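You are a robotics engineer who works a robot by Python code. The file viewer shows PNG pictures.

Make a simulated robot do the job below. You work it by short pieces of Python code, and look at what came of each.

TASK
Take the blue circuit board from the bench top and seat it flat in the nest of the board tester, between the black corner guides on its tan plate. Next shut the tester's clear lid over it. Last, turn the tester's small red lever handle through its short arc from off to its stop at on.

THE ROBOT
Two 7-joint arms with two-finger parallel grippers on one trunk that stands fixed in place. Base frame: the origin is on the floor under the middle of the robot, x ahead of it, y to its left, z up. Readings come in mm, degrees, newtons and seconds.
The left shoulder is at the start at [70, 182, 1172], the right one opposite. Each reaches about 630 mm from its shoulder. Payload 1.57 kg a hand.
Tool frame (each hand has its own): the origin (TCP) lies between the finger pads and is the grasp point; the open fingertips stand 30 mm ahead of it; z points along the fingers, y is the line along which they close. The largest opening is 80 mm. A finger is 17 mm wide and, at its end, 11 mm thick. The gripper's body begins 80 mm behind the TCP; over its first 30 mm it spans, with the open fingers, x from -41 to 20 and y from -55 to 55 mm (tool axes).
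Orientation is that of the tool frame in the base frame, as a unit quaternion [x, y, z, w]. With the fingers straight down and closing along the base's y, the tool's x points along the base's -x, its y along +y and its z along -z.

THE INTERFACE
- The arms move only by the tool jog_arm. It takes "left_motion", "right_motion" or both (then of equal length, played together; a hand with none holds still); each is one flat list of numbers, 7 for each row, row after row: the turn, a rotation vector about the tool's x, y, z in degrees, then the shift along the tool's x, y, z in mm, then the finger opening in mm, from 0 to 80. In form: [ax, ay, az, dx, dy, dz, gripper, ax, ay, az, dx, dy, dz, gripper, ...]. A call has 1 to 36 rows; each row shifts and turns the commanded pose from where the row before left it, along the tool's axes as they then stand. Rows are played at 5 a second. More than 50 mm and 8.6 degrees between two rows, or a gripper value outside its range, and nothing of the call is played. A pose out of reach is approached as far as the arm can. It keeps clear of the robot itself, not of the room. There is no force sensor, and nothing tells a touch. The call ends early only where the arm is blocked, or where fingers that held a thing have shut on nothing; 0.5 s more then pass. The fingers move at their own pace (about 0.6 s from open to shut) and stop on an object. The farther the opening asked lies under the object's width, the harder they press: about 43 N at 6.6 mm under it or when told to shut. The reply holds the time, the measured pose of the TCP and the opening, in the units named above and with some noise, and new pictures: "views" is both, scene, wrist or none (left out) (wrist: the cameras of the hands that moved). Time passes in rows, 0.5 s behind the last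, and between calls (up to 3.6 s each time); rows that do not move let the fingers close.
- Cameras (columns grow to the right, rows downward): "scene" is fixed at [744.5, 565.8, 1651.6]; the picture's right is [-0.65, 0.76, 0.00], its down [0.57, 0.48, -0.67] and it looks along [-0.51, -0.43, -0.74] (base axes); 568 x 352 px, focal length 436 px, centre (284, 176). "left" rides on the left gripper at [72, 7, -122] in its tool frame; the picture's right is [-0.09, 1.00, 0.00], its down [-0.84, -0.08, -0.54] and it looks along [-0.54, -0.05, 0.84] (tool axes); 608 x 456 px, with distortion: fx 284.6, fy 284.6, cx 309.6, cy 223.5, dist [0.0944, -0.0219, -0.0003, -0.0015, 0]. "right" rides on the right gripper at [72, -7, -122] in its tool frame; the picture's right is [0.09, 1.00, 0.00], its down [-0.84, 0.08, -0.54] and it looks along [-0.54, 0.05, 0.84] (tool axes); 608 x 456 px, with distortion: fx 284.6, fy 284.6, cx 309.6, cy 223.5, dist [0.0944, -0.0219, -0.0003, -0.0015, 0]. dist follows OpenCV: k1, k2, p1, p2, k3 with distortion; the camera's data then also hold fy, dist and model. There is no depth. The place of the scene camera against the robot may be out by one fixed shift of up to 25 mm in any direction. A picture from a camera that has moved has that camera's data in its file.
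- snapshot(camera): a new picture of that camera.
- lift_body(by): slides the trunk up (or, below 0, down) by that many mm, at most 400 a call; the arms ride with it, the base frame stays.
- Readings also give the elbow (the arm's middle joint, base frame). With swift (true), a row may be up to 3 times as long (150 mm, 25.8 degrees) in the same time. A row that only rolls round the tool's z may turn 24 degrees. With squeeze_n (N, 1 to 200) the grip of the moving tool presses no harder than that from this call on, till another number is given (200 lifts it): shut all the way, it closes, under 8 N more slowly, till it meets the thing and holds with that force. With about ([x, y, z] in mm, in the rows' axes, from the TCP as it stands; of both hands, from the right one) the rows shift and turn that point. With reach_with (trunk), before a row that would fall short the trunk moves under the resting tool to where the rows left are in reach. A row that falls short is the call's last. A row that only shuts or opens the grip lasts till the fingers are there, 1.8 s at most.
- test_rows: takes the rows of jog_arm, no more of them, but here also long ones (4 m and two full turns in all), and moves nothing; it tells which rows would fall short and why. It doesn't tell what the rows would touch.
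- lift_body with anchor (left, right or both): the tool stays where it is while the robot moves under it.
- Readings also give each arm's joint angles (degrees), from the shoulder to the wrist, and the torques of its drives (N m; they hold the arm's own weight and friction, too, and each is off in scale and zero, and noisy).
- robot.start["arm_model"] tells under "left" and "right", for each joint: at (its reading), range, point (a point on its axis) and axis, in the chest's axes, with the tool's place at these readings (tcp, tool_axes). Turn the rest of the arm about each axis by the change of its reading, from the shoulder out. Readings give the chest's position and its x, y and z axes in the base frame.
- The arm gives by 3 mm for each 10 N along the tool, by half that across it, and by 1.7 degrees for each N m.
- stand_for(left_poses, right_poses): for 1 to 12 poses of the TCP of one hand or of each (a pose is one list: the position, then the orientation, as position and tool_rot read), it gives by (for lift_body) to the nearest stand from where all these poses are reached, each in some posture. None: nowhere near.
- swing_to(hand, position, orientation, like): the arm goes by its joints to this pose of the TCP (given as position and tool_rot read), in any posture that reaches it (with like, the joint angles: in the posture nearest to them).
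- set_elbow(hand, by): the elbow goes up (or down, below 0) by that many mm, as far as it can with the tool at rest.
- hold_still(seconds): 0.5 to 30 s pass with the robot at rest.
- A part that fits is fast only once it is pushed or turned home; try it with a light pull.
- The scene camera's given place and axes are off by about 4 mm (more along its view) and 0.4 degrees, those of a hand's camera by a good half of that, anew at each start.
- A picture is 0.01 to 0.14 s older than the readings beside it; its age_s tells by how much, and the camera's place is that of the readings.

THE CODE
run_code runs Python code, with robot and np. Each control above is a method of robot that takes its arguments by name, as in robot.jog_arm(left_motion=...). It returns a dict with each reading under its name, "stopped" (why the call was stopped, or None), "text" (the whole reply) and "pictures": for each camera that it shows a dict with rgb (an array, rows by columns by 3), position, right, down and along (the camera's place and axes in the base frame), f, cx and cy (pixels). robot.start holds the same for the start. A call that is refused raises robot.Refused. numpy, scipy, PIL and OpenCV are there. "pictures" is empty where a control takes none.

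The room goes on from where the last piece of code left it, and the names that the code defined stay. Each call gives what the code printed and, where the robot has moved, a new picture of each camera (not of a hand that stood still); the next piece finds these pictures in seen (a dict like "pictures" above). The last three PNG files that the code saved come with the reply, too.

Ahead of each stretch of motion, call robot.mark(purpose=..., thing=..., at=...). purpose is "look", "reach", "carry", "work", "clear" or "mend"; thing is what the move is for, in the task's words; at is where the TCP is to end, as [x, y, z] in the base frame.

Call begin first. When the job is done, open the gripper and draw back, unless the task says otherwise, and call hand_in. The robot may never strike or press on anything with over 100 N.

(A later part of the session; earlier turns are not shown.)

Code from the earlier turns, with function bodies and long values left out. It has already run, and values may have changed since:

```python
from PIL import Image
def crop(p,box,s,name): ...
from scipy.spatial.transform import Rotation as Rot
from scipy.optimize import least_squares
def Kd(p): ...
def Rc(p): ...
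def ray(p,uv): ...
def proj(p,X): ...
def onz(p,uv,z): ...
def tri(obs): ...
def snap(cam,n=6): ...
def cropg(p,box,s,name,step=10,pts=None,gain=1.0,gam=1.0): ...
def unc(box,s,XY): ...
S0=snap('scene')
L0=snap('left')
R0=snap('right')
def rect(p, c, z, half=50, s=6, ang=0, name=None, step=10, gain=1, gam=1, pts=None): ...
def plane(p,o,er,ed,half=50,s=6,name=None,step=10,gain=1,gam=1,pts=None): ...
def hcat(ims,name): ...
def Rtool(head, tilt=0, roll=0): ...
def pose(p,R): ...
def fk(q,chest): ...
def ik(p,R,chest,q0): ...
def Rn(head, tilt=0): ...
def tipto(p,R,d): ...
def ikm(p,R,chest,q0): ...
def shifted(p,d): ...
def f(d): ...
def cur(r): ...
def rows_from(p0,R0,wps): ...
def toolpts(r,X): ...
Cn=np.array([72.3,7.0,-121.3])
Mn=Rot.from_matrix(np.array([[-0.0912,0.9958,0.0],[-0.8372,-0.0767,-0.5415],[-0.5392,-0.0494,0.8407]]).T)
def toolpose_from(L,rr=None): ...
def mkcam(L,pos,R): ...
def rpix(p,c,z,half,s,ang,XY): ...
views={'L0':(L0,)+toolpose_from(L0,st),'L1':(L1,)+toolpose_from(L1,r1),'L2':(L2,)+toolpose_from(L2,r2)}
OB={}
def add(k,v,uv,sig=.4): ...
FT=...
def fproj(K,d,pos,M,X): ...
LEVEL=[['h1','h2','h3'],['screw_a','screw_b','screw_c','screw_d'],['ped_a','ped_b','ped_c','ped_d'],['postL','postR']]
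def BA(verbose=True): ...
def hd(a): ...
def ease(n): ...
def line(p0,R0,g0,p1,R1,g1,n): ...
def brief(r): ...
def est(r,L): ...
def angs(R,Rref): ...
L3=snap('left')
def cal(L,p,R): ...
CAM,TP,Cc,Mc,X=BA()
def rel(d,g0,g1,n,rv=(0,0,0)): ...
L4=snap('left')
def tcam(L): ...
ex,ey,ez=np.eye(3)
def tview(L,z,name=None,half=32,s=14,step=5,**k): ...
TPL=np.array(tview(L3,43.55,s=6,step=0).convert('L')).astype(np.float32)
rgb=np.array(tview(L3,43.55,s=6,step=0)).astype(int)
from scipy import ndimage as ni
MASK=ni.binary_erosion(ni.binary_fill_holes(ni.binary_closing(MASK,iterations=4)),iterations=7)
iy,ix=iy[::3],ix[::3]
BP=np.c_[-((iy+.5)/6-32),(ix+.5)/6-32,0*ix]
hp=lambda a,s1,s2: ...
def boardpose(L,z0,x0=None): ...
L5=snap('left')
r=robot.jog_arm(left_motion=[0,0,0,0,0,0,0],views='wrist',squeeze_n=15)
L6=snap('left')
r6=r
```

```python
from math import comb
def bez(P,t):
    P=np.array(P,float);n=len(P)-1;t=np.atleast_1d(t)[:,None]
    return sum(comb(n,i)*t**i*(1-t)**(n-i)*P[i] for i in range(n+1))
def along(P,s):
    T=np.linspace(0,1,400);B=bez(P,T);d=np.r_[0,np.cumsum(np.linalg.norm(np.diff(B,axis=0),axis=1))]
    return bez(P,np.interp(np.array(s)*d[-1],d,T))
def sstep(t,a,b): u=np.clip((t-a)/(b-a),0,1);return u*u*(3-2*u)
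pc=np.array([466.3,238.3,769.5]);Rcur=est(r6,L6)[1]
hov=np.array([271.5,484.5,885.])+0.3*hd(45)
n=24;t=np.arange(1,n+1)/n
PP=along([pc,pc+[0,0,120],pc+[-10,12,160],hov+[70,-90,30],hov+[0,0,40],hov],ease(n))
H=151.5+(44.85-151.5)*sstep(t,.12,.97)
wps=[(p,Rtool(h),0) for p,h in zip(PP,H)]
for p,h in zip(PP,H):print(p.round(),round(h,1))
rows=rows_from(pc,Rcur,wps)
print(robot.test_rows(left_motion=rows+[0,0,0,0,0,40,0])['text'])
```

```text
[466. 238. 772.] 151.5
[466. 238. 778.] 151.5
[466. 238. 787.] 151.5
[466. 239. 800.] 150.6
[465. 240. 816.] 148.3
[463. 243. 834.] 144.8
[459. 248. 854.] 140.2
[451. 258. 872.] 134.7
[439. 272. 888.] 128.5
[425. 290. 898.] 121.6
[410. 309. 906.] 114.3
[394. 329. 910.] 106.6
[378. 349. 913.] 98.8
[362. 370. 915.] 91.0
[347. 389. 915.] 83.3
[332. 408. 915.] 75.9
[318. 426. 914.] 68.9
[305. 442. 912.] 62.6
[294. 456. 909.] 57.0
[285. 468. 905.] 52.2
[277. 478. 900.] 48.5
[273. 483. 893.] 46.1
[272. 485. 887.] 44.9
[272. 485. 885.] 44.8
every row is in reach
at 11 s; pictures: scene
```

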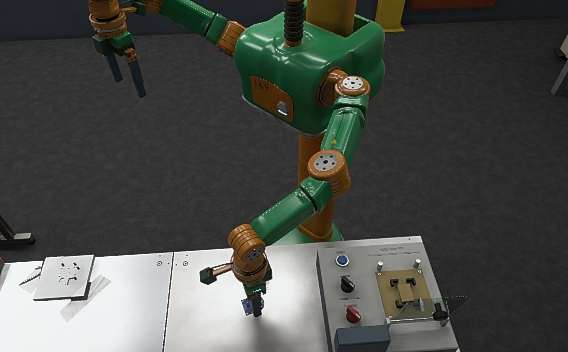

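```python
robot.mark(purpose='carry',thing='blue circuit board',at=[271.7,484.7,847])
r=robot.jog_arm(left_motion=rows,views='wrist');brief(r)
L7=snap('left');r7=r;S7=snap('scene');views['L7']=(L7,)+est(r,L7);print(views['L7'][1],angs(views['L7'][2],Rtool(44.85)),boardpose(L7,31))
cropg(L7,(180,60,440,260),5,'a.png');cropg(S7,(300,160,500,352),5,'b.png')
```

```text
{'stopped': None, 'time_s': 15.9, 'left_position': [268.2, 486.2, 884.7], 'left_tool_rot': [-0.385, 0.923, -0.002, 0.001], 'left_gripper_width': 37.3, 'left_joint angles': [111.6, 90.8, -96.6, 72.5, -94.7, 104.0, -153.6], 'left_joint torques': [3.63, -1.98, 2.65, 0.47, 0.01, -0.01, 0.06], 'chest position': [1.7, -0.5, 1041.1]}
[268.65 485.67 883.45] [ 0.28 -0.04 -0.41] (array([ 1.52, -0.05, 32.01, -0.18, -0.02,  0.01]), np.float64(8.506632106394173))
at 16 s; pictures: scene, left, a.png, b.png
```

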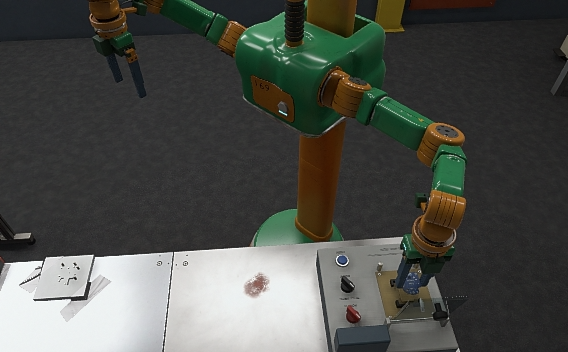

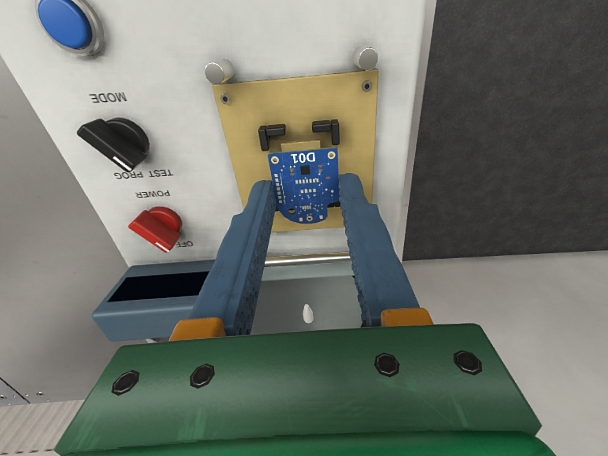

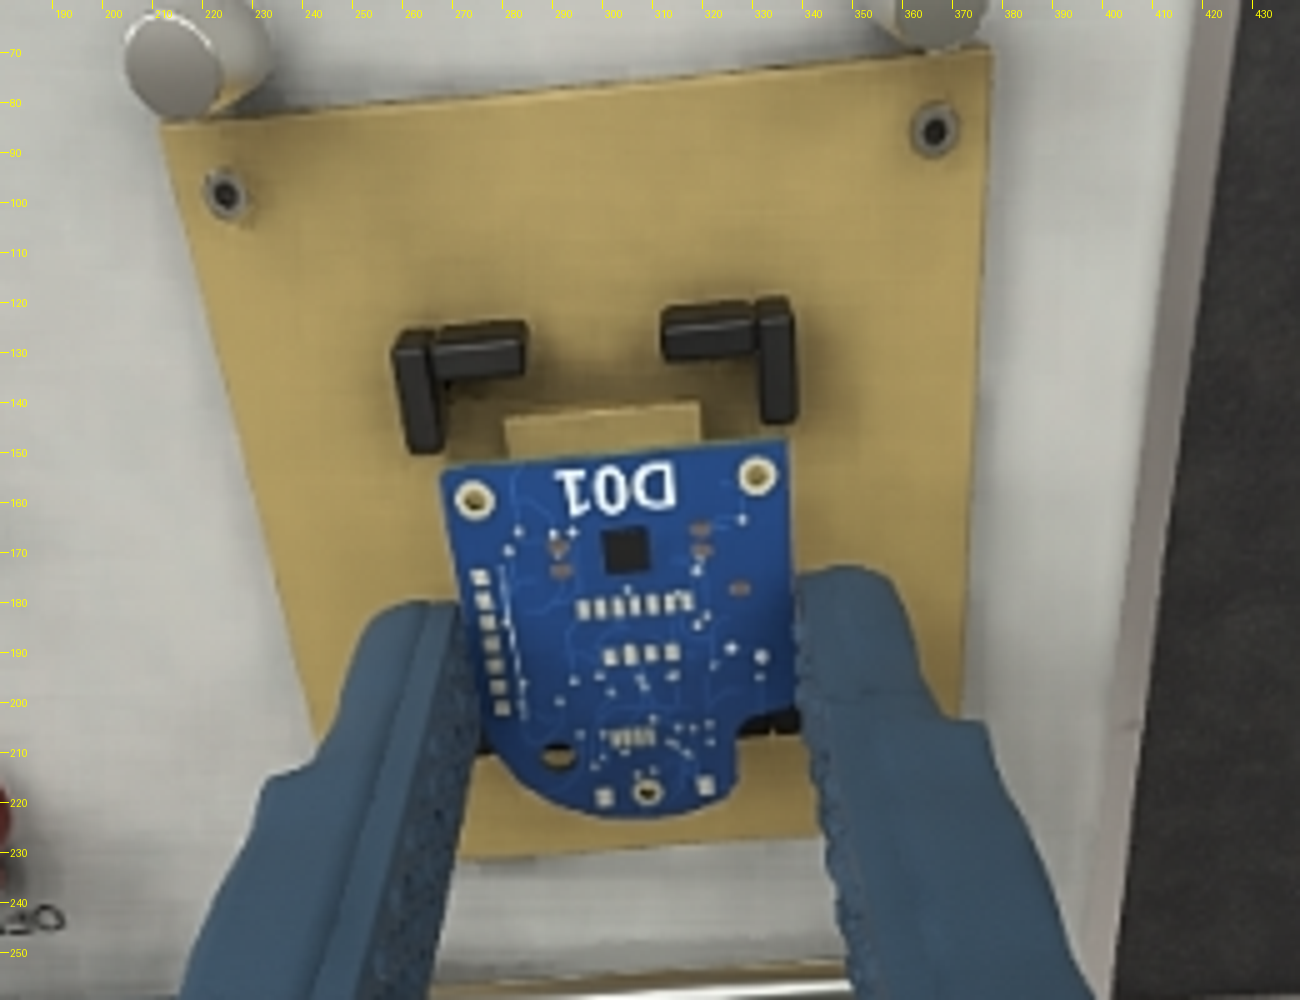

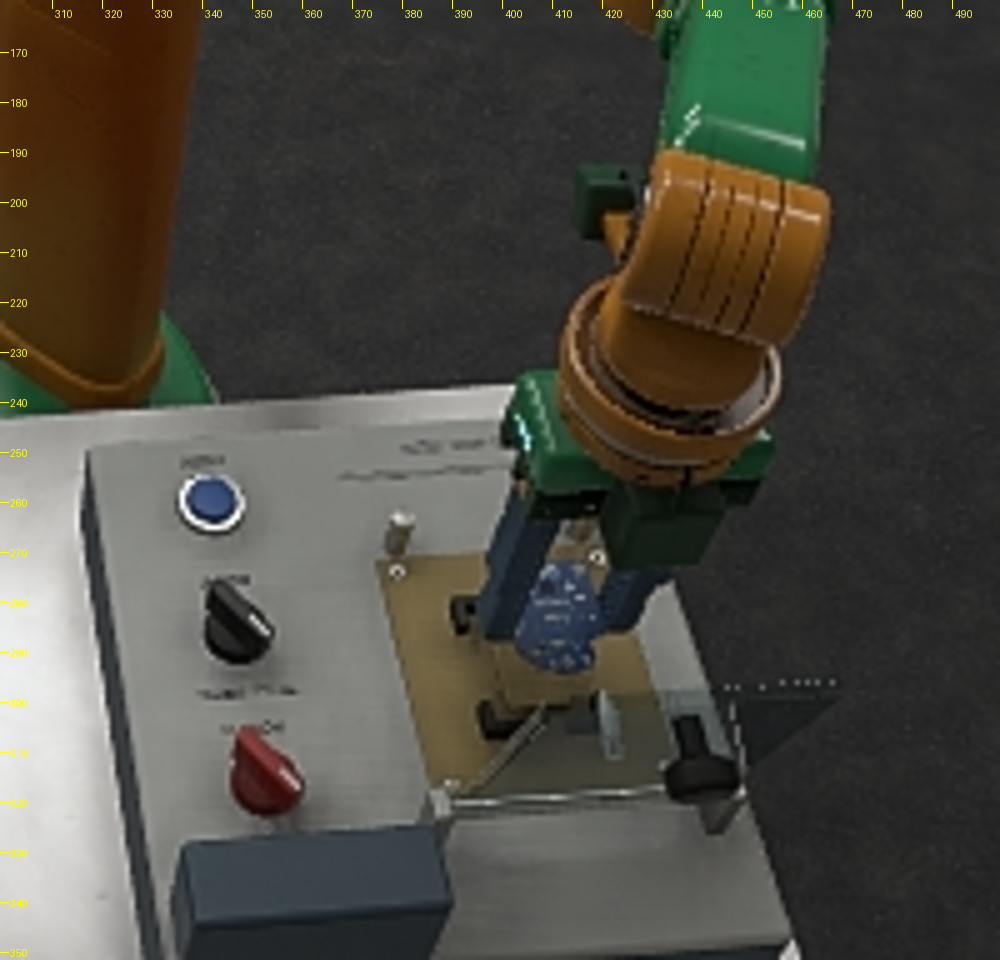

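```python
b7=(180,60,440,260)
for k,xy in {'screw_a':(226,195),'screw_b':(934,131),'ped_a':(503,417),'ped_b':(699,401),'postR':(173,64),'plate_a':(160,124)}.items(): add(k,'L7',unc(b7,5,xy),.3)
add('postL','L7',(367,57.5),.6)
for k in 'abcd':
    for v in('S','L0','L1'): add('ped_'+k,v,OB['ped_'+k][v][0],.8)
FT=[(P*[1,40.7/40.1,1],uv) for P,uv in FT]
ZP={'h1':741.6}
def BA(verbose=True):
    vs=list(views);ks=[k for k in OB if len(OB[k])>=2]
    def cams(x):
        C=Cn+x[:3];M=Mn*Rot.from_rotvec(x[3:6],degrees=True);o={};tp={}
        o['S']=mkcam(S0,S0['position']+x[6:9],Rot.from_matrix(Rc(S0))*Rot.from_rotvec(x[9:12],degrees=True))
        o['R0']=mkcam(R0,R0['position']+x[12:15],Rot.from_matrix(Rc(R0))*Rot.from_rotvec(x[15:18],degrees=True))
        for i,v in enumerate(vs):
            L,p,R=views[v];e=x[18+6*i:24+6*i];R=R*Rot.from_rotvec(e[3:],degrees=True);p=p+e[:3]
            o[v]=mkcam(L,p+R.apply(C),R*M);tp[v]=(p,R)
        o['T']=mkcam(L0,C,M)
        return o,tp,C,M
    n=18+6*len(vs);sig=np.r_[[2]*3,[.25]*3,[15]*3,[.4]*3,[2]*3,[.25]*3,([.45]*3+[.05]*3)*len(vs)]
    c0=cams(np.zeros(n))[0]
    X0=np.array([tri([(c0[v],o[0]) for v,o in OB[k].items()])[0] for k in ks])
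    def f(x):
        c=cams(x)[0];X=x[n:].reshape(-1,3);r=[x[:n]/sig]
        cc={v:Kd(q)+(q['position'],np.array([q['right'],q['down'],q['along']]).T) for v,q in c.items()}
        for i,k in enumerate(ks):
            for v,(uv,s) in OB[k].items(): r.append((fproj(*cc[v],X[i])-uv)/s)
        for P,uv in FT: r.append((fproj(*cc['T'],P)-uv)/1.)
        for g in LEVEL:
            z=np.array([X[ks.index(k),2] for k in g if k in ks]);r.append((z-z.mean())/.2)
        for k,z in ZP.items(): r.append([(X[ks.index(k),2]-z)/.6])
        return np.concatenate(r)
    s=least_squares(f,np.r_[np.zeros(n),X0.ravel()],loss='soft_l1',f_scale=2)
    sd=np.sqrt(np.diag(np.linalg.inv(s.jac.T@s.jac)))
    c,tp,C,M=cams(s.x);X=dict(zip(ks,s.x[n:].reshape(-1,3)))
    if verbose:
        print('cost',s.cost,len(s.fun)-len(s.x));print(s.x[:n].reshape(-1,6),sd[:6])
        for i,k in enumerate(ks):print(k,X[k],sd[n+3*i:n+3*i+3],{v:np.round(proj(c[v],X[k])-o[0],1).tolist() for v,o in OB[k].items()})
    return c,tp,C,M,X
Cold,Mold=Cc,Mc
CAM,TP,Cc,Mc,X=BA()
pe,Re=TP['L7'];print(pe)
for k in('screw_a','screw_b','screw_c','screw_d','ped_a','ped_b','ped_c','ped_d','plate_a'):print(k,Re.inv().apply(X[k]-pe))
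zp=Re.inv().apply(X['ped_a']-pe)[2]
hcat([tview(L7,28.6,half=35,s=10),tview(L7,zp,half=35,s=10,gam=.6)],'a.png')
cropg(L7,(250,110,350,160),14,'b.png',gam=.5,step=5)
```

```text
cost 21.00080839546723 106
[[  2.01   1.24  -0.16  -0.26   0.22  -0.1 ]
 [  1.86   1.59 -16.59  -0.07  -0.06   0.16]
 [  0.58  -1.35  -0.96   0.    -0.52  -0.03]
 [  0.14  -0.22  -0.01   0.02  -0.02  -0.  ]
 [ -0.01  -0.74  -0.04  -0.02   0.01  -0.01]
 [  0.09   0.03   0.09   0.     0.     0.  ]
 [ -0.37   0.66   0.22   0.    -0.01  -0.  ]
 [  0.09   0.3    0.02  -0.    -0.     0.01]] [0.52 0.42 0.72 0.08 0.08 0.11]
h1 [491.2  243.58 741.2 ] [0.37 0.38 0.57] {'L1': [0.1, 0.1], 'L2': [-0.1, -0.0], 'L0': [0.1, 0.2], 'R0': [-0.1, 0.1], 'S': [0.0, 0.1], 'L3': [0.0, 0.0]}
h2 [476.5  216.41 741.18] [0.4  0.39 0.61] {'L1': [-0.0, 0.0], 'L2': [0.1, 0.0], 'L0': [-0.2, 0.0], 'R0': [0.0, -0.0], 'S': [-0.2, -0.1], 'L3': [-0.0, -0.0]}
h3 [449.43 248.65 741.15] [0.38 0.36 0.61] {'L1': [0.0, -0.2], 'L2': [0.0, 0.0], 'L0': [0.2, 0.0], 'R0': [0.1, 0.1], 'S': [0.2, -0.0], 'L3': [-0.0, 0.0]}
chip [477.28 233.08 740.74] [0.4  0.38 0.81] {'L1': [-0.0, -0.1], 'L2': [-0.0, -0.0], 'L0': [-0.0, -0.0], 'R0': [-0.1, -0.2], 'S': [0.2, -0.1], 'L3': [0.0, 0.0]}
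bluebtn [291.56 341.93 814.34] [0.6  0.56 1.02] {'S': [-0.0, 0.1], 'L0': [0.0, 0.0], 'L1': [0.1, 0.0]}
plate_a [268.77 410.8  810.47] [0.43 0.43 0.9 ] {'S': [-0.2, -0.1], 'L0': [0.1, 0.2], 'L1': [-0.2, 0.0], 'L7': [0.0, -0.1]}
screw_a [269.5  420.95 813.38] [0.44 0.43 0.83] {'S': [-0.2, 0.2], 'L0': [0.2, 0.2], 'L1': [0.1, -0.0], 'L7': [0.0, -0.0]}
screw_b [208.4  481.9  813.35] [0.51 0.57 0.85] {'S': [0.0, 0.0], 'L0': [0.1, -0.1], 'L7': [-0.0, -0.0]}
screw_c [335.67 487.24 813.36] [0.63 0.59 0.84] {'S': [-0.3, 0.2], 'L0': [0.2, -0.0], 'L1': [0.1, 0.1]}
ped_a [267.89 462.19 817.44] [0.52 0.48 1.02] {'S': [-0.3, 0.4], 'L0': [0.0, 0.1], 'L1': [0.8, 0.9], 'L7': [-0.0, 0.0]}
ped_b [249.56 480.46 817.47] [0.51 0.55 1.02] {'S': [-0.3, -0.2], 'L0': [-0.0, -0.3], 'L1': [-0.6, -0.1], 'L7': [-0.0, -0.0]}
ped_c [276.02 506.57 817.48] [1.01 0.97 1.03] {'S': [0.5, -0.3], 'L0': [0.0, -0.1], 'L1': [-0.1, -0.9]}
ped_d [294.52 488.95 817.47] [0.99 0.96 1.02] {'S': [0.5, -0.1], 'L0': [-0.0, 0.3], 'L1': [0.2, -0.2]}
lidcorner [300.97 582.77 969.93] [0.98 1.1  1.46] {'S': [0.1, -0.0], 'L0': [-0.1, 0.0]}
postL [199.65 468.86 832.06] [0.55 0.61 0.9 ] {'S': [-0.1, -0.1], 'L0': [-1.5, -0.4], 'L7': [0.3, 0.4]}
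hingeR [357.24 490.74 836.75] [0.89 0.8  1.63] {'S': [-0.2, -0.0], 'L0': [0.2, -0.1]}
hingeL [279.04 572.92 833.33] [0.91 0.91 1.64] {'S': [0.2, -0.0], 'L0': [-0.1, 0.1]}
knob [349.44 562.51 950.57] [1.02 1.01 1.48] {'S': [0.1, -0.0], 'L0': [-0.1, 0.0]}
screw_d [275.   547.96 813.33] [0.74 0.73 0.85] {'L0': [0.1, 0.2], 'L1': [0.1, 0.1]}
postR [256.43 412.28 832.02] [0.43 0.43 0.86] {'L0': [-0.1, -0.2], 'S': [0.0, 0.1], 'L1': [-0.1, 0.2], 'L7': [-0.0, 0.0]}
[268.74 485.97 883.47]
screw_a [ 45.7  -45.98  70.29]
screw_b [45.43 40.32 69.89]
screw_c [-47.98 -46.3   70.38]
screw_d [-48.37  39.54  69.98]
ped_a [ 17.53 -15.82  66.1 ]
ped_b [17.46 10.06 65.95]
ped_c [-19.71   9.66  65.96]
ped_d [-20.22 -15.89  66.1 ]
plate_a [ 53.42 -52.59  73.23]
at 16 s; pictures: a.png, b.png
```

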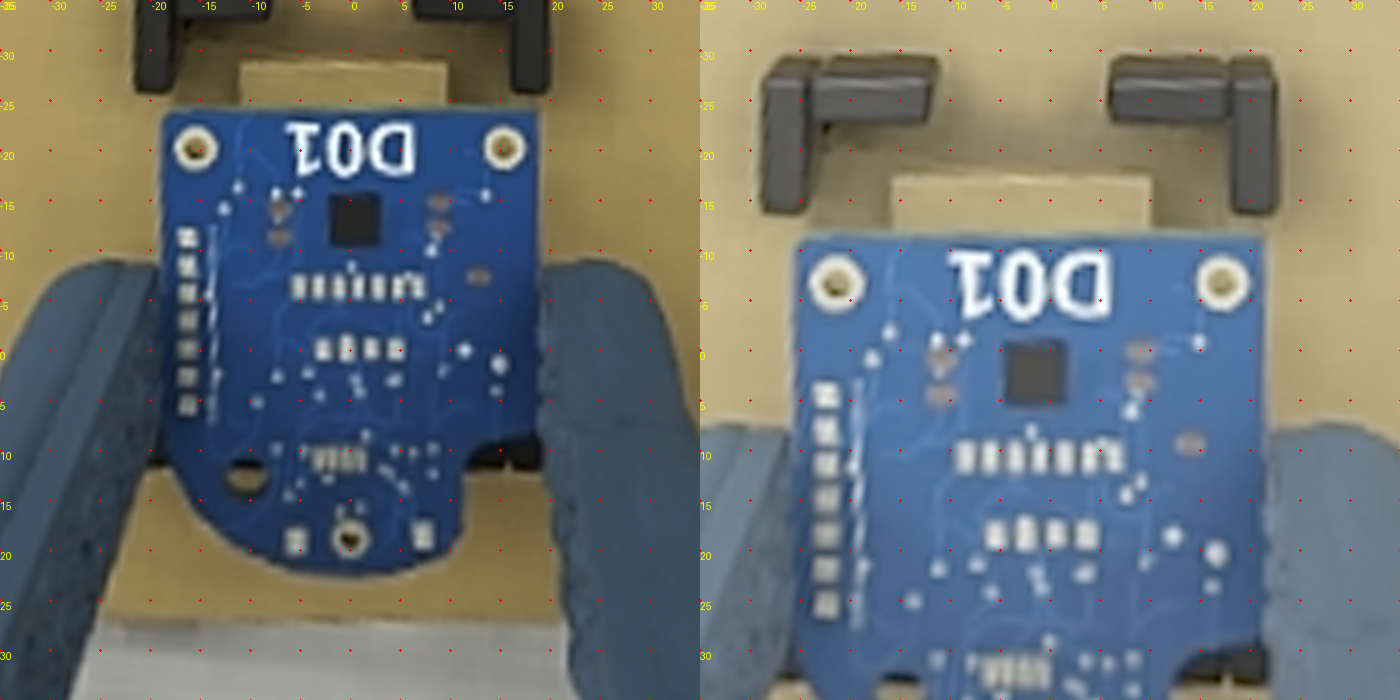

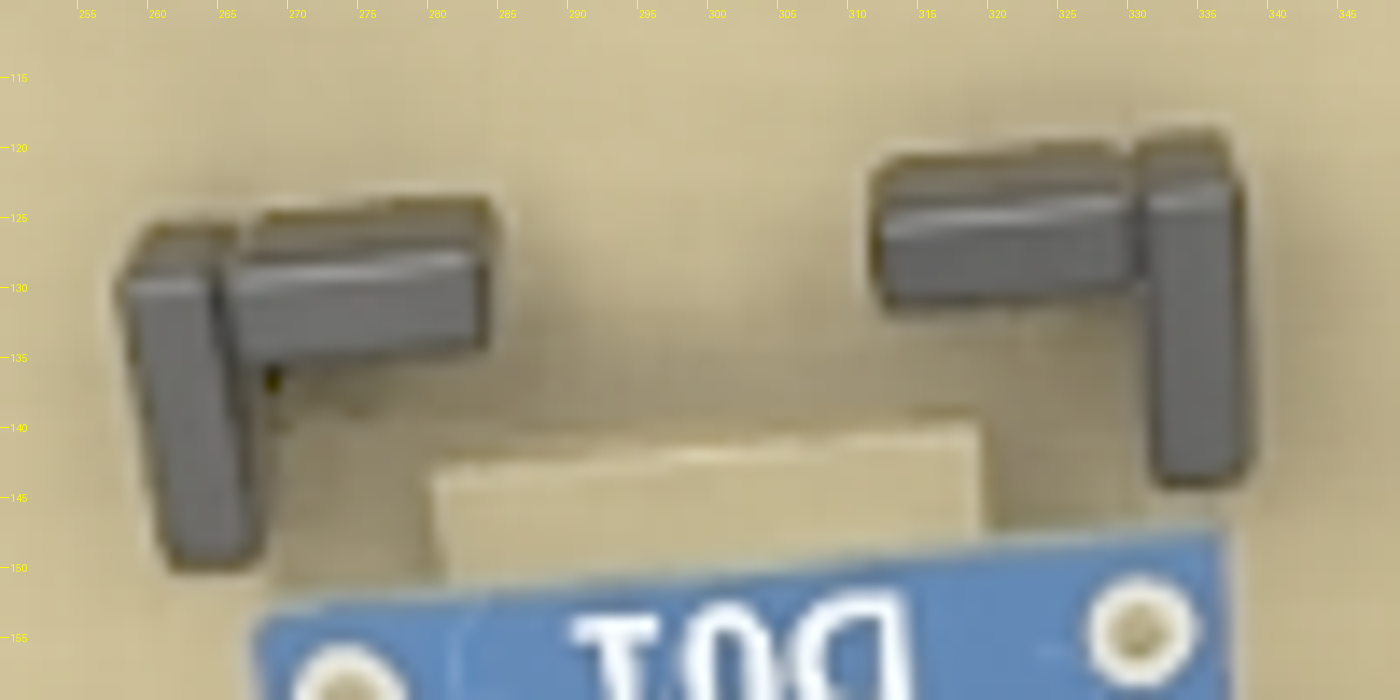

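```python
robot.mark(purpose='carry',thing='blue circuit board',at=[272.5,485.3,847.5])
r=robot.jog_arm(left_motion=rel((-2.25,-3.15,26.5),0,0,5,rv=(-.27,0,.3)),views='wrist');brief(r)
L8=snap('left');r8=r;views['L8']=(L8,)+est(r,L8);print(views['L8'][1],angs(views['L8'][2],Rtool(44.85)))
cropg(L8,(180,60,440,260),5,'a.png');hcat([tview(L8,39.5,half=35,s=10,gam=.6),tview(L8,35,half=35,s=10,gam=.6)],'b.png')
```

```text
{'stopped': None, 'time_s': 17.9, 'left_position': [274.1, 483.0, 856.4], 'left_tool_rot': [-0.381, 0.925, -0.003, 0.0], 'left_gripper_width': 37.3, 'left_joint angles': [107.1, 91.1, -99.8, 73.3, -92.2, 96.8, -153.1], 'left_joint torques': [2.94, -1.89, 2.74, 0.56, 0.02, 0.0, 0.05], 'chest position': [1.8, -0.5, 1041.1]}
[273.92 483.29 855.59] [0.28 0.13 0.07]
at 18 s; pictures: scene, left, a.png, b.png
```

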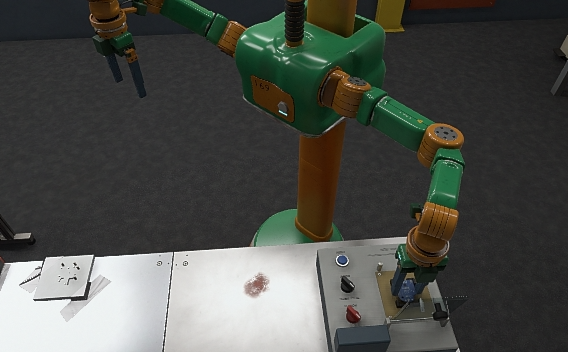

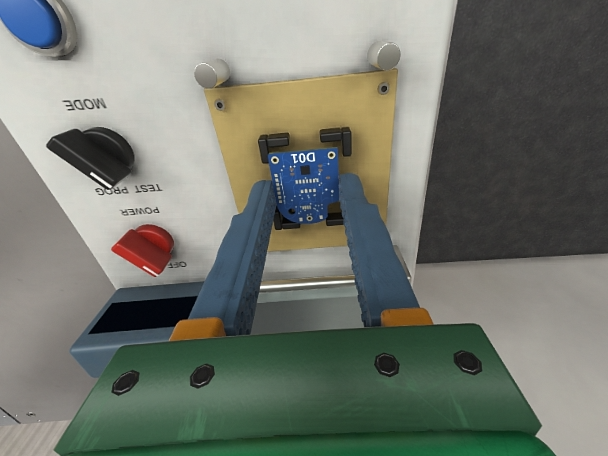

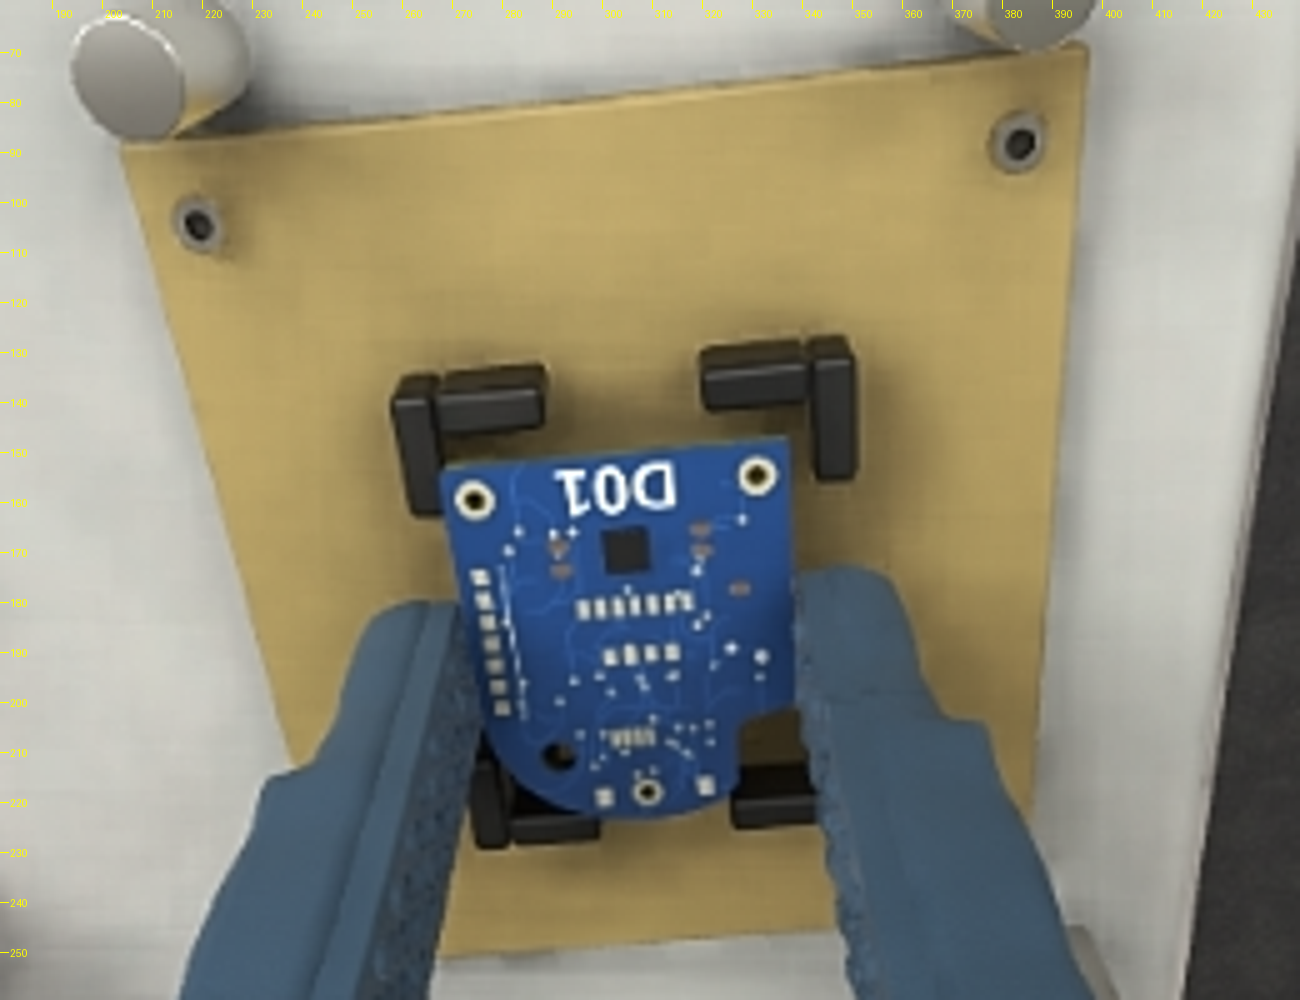

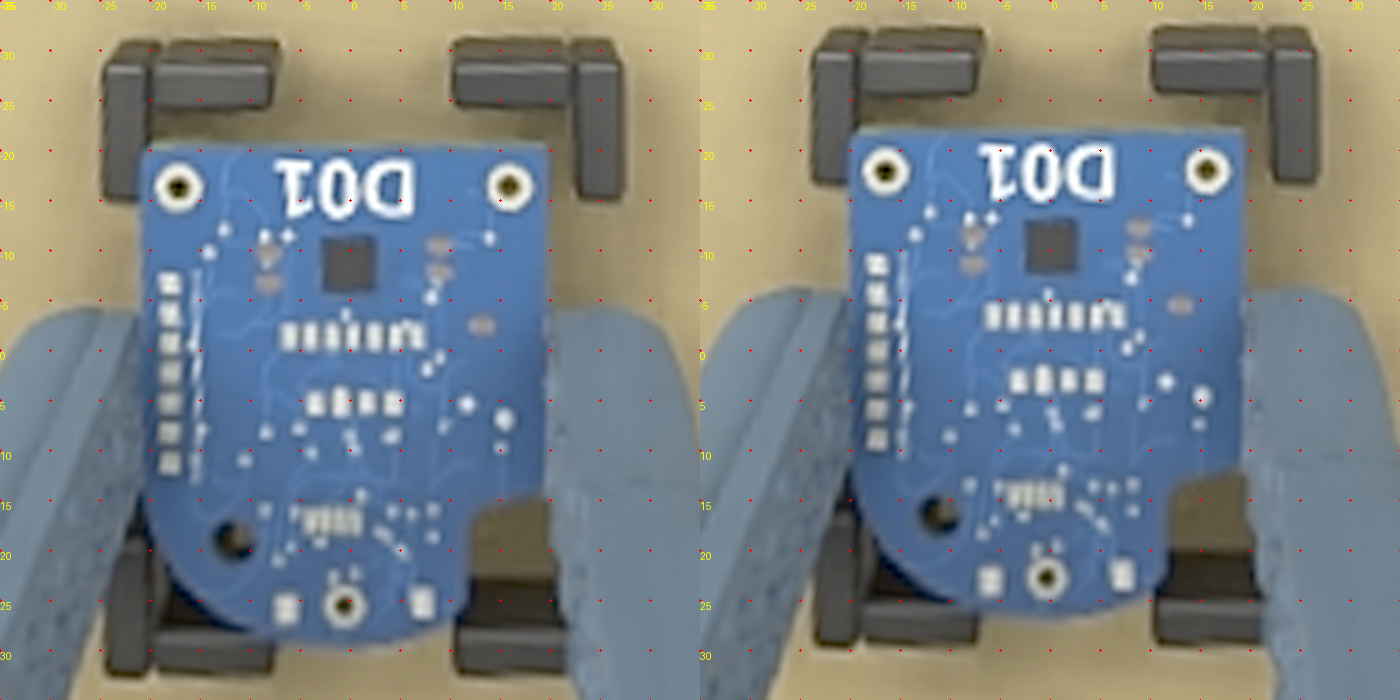

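```python
for k,xy in {'screw_a':(199,224.5),'screw_b':(1019,142),'postR':(128,79),'plate_a':(119,145)}.items(): add(k,'L8',unc(b7,5,xy),.3)
def tpix(L,z,half,s,xy): return proj(tcam(L),np.array([-(xy[1]/s-half),xy[0]/s-half,z]))
G8={k:tpix(L8,39.5,35,10,xy) for k,xy in {'nearbot':(510,40),'neartop':(510,62),'nearin':(510,106),'farinbot':(500,578),'farintop':(500,630),'farout':(500,673),'Rin':(577,150),'Rout':(624,150),'Lout':(103,150)}.items()}
CAM,TP,Cc,Mc,X=BA(False)
pe,Re=TP['L8'];print(pe,Cc)
for k in('screw_a','screw_b','screw_c','screw_d','ped_a','ped_b','ped_c','ped_d','plate_a'):print(k,Re.inv().apply(X[k]-pe))
zpl=Re.inv().apply(X['plate_a']-pe)[2]
for z in(zpl,zpl-10,zpl-12,zpl-14):print(round(z,1),{k:onz(tcam(L8),uv,z)[:2].round(1).tolist() for k,uv in G8.items()})
tview(L8,28.6,'a.png',half=30,s=15)
```

```text
[273.62 483.73 855.62] [  74.25    8.39 -121.33]
screw_a [ 47.14 -41.66  42.54]
screw_b [47.6  44.48 42.15]
screw_c [-46.56 -41.22  42.36]
screw_d [-46.26  44.56  41.97]
ped_a [ 19.2  -11.35  38.22]
ped_b [19.35 14.51 38.07]
ped_c [-17.82  14.44  37.97]
ped_d [-18.55 -11.08  38.11]
plate_a [ 54.74 -48.46  45.33]
45.3 {'nearbot': [29.4, 16.4], 'neartop': [27.1, 16.4], 'nearin': [22.6, 16.4], 'farinbot': [-26.3, 15.3], 'farintop': [-31.7, 15.3], 'farout': [-36.1, 15.3], 'Rin': [18.0, 23.3], 'Rout': [18.0, 28.2], 'Lout': [18.0, -25.8]}
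35.3 {'nearbot': [32.1, 15.9], 'neartop': [30.0, 15.9], 'nearin': [25.7, 15.9], 'farinbot': [-20.3, 14.9], 'farintop': [-25.3, 14.9], 'farout': [-29.5, 14.9], 'Rin': [21.4, 22.4], 'Rout': [21.4, 27.0], 'Lout': [21.4, -23.7]}
33.3 {'nearbot': [32.6, 15.8], 'neartop': [30.5, 15.8], 'nearin': [26.3, 15.8], 'farinbot': [-19.1, 14.8], 'farintop': [-24.1, 14.8], 'farout': [-28.2, 14.8], 'Rin': [22.1, 22.2], 'Rout': [22.1, 26.7], 'Lout': [22.1, -23.3]}
31.3 {'nearbot': [33.2, 15.7], 'neartop': [31.1, 15.7], 'nearin': [26.9, 15.7], 'farinbot': [-17.9, 14.7], 'farintop': [-22.8, 14.7], 'farout': [-26.9, 14.7], 'Rin': [22.7, 22.0], 'Rout': [22.7, 26.5], 'Lout': [22.7, -22.9]}
at 18 s; pictures: a.png
```

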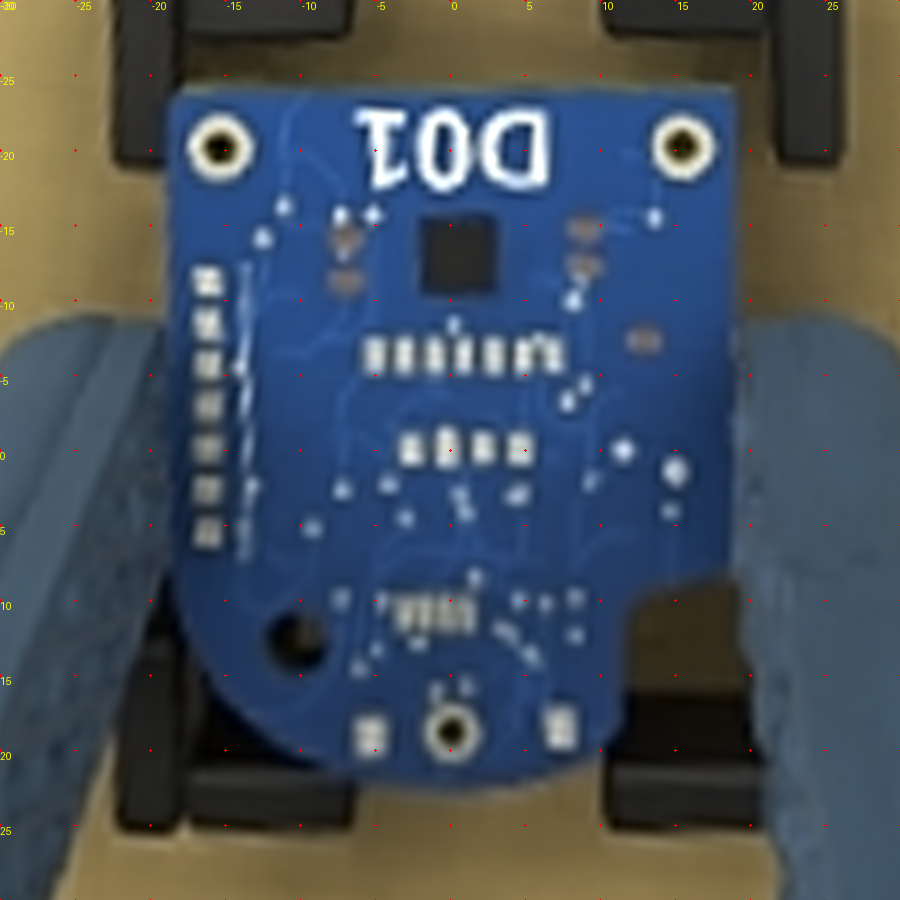

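```python
robot.mark(purpose='carry',thing='blue circuit board',at=[273,485.3,847])
rows=[0,0,-.1,-.35,.8,1.2,0, 0,0,-.1,-.35,.8,2.3,0, 0,0,0,0,0,2.6,0, 0,0,0,0,0,2.2,0, 0,0,0,0,0,1.2,0]
r=robot.jog_arm(left_motion=rows,views='wrist');brief(r)
L9=snap('left');r9=r;views['L9']=(L9,)+est(r,L9);print(views['L9'][1],angs(views['L9'][2],Rtool(44.85)))
print(boardpose(L8,31),boardpose(L9,31))
def dark(L,uv,rad=5):
    g=L['rgb'].astype(float).mean(2);uv=np.array(uv,float)
    gs=ni.gaussian_filter(g,2);u,v=uv.round().astype(int);w=gs[v-9:v+10,u-9:u+10];j,i=np.unravel_index(w.argmin(),w.shape);uv=np.array([u-9+i,v-9+j],float)
    for _ in range(4):
        yy,xx=np.mgrid[:g.shape[0],:g.shape[1]];m=(xx-uv[0])**2+(yy-uv[1])**2<rad**2
        th=(g[m].min()+np.percentile(g[m],80))/2+8;w=np.clip(th-g,0,None)*m;uv=np.array([(w*xx).sum(),(w*yy).sum()])/w.sum()
    return uv
for v in('L7','L8','L9'):
    for k in('screw_a','screw_b'):
        uv=dark(views[v][0],proj(cal(*views[v]),X[k]));print(v,k,uv);add(k,v,uv,.15)
CAM,TP,Cc,Mc,X=BA(False)
for v in('L8','L9'):
    pe,Re=TP[v];print(pe,[Re.inv().apply(X[k]-pe) for k in('screw_a','screw_b','ped_a')])
cropg(L9,(220,110,400,250),7,'a.png',gam=.7)
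```

```text
{'stopped': None, 'time_s': 19.1, 'left_position': [273.7, 486.0, 848.5], 'left_tool_rot': [-0.381, 0.925, -0.003, 0.0], 'left_gripper_width': 37.3, 'left_joint angles': [105.8, 91.2, -100.7, 72.7, -91.6, 94.7, -153.8], 'left_joint torques': [1.81, -1.55, 1.69, 0.11, 0.09, -0.02, -0.01], 'chest position': [0.6, 0.4, 1042.4]}
[273.2  485.93 848.95] [0.24 0.06 0.08]
(array([ 1.96,  0.16, 30.43, -0.17, -0.14, -0.06]), np.float64(10.407233211914752)) (array([ 1.88,  0.15, 30.32, -0.32, -0.45, -0.03]), np.float64(9.343381822914495))
L7 screw_a [224.54  98.56]
L7 screw_b [366.59  85.91]
L8 screw_a [218.95 104.69]
L8 screw_b [383.9   88.27]
L9 screw_a [210.55 106.69]
L9 screw_b [382.97  89.77]
[273.85 483.81 855.76] [array([ 47.14, -41.78,  42.34]), array([47.48, 44.72, 41.95]), array([ 19.28, -11.32,  38.16])]
[272.83 485.68 848.33] [array([ 47.8 , -43.87,  34.83]), array([48.12, 42.62, 34.51]), array([ 19.92, -13.42,  30.71])]
at 19 s; pictures: scene, left, a.png
```

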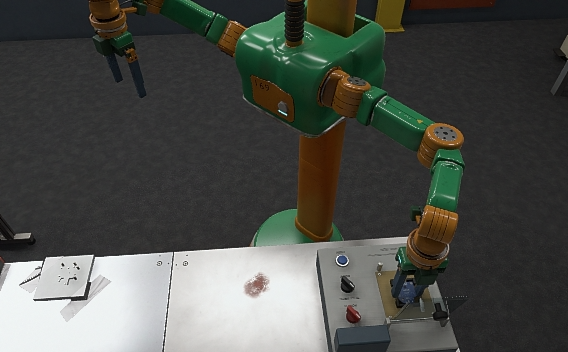

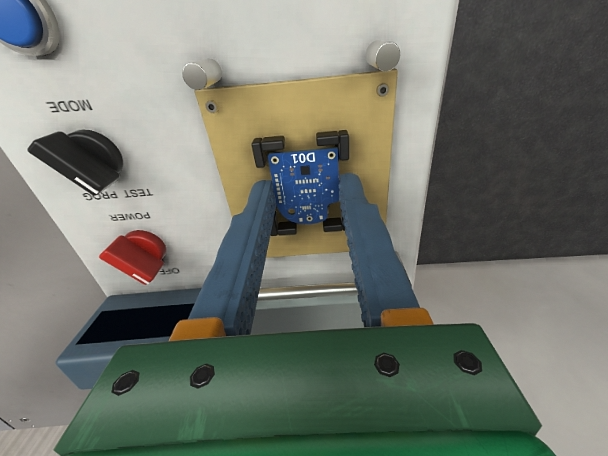

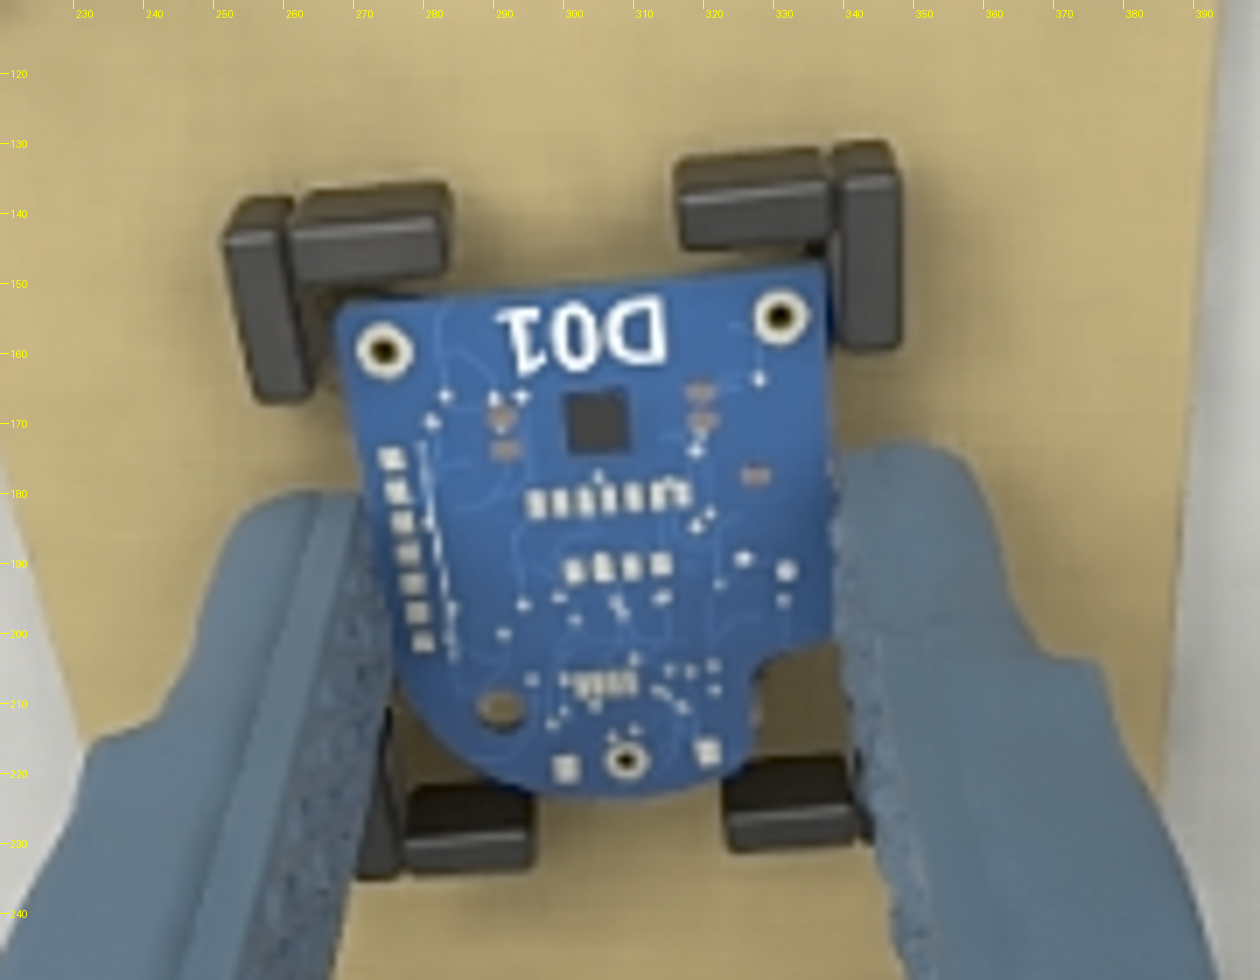

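```python
N=np.mean([X['screw_'+k] for k in 'abcd'],0)*[1,1,0];d=X['screw_b']-X['screw_a'];HT=np.degrees(np.arctan2(d[1],d[0]))-90
fw,lf,up=hd(HT),hd(HT+90),np.array([0,0,1.]);print(N,HT)
def T(f,l,z): return N+f*fw+l*lf+z*up
def Ti(P): return np.array([(P-N)@fw,(P-N)@lf,P[2]])
for k in('hingeL','hingeR','knob','lidcorner','postR','postL','bluebtn'):print(k,Ti(X[k]))
def circ(c,a,b,r,n=24): t=np.linspace(0,2*np.pi,n,endpoint=False)[:,None];return c+r*(np.cos(t)*a+np.sin(t)*b)
HF,HZ=66,834.3
def lidp(ang,u,nn,l=0):
    a=np.radians(ang);U=-np.cos(a)*fw+np.sin(a)*up;Nn=np.sin(a)*fw+np.cos(a)*up
    return T(HF,l,HZ)+u*U+nn*Nn
def lidmodel(ang,ku=122.4,n0=18,n1=28,kr=12.5,Ln=138):
    U=lidp(ang,1,0)-lidp(ang,0,0)
    return np.vstack([circ(lidp(ang,ku,n0),U,lf,kr),circ(lidp(ang,ku,n1),U,lf,kr),circ(lidp(ang,ku,2),U,lf,5,10)]+[[lidp(ang,u,0,l)] for u in(0,Ln) for l in np.linspace(-50,50,11)])
Mdl=lidmodel(100)
cropg(S0,(380,280,475,335),9,'a1.png',pts=proj(CAM['S'],Mdl),gam=.6);cropg(L0,(440,100,580,210),4.5,'a2.png',pts=proj(CAM['L0'],Mdl),gam=.6)
hcat([Image.open('a1.png'),Image.open('a2.png')],'a.png')
cropg(L9,(60,170,420,330),4,'b.png',pts=proj(CAM['L9'],Mdl))
hcat([rect(CAM[v],T(33,-113,0),826,36,5,ang=HT) for v in('S','L0','L7','L9')],'c.png')
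```

```text
[272.5  484.36   0.  ] 44.98507762944098
hingeL [ 67.34  57.57 833.64]
hingeR [ 64.5  -55.73 837.01]
knob [109.71   0.49 950.74]
lidcorner [ 89.79  49.06 970.08]
postR [-62.06 -39.93 832.3 ]
postL [-62.32  40.15 832.34]
bluebtn [ -87.08 -114.39  814.54]
at 19 s; pictures: a.png, b.png, c.png
```

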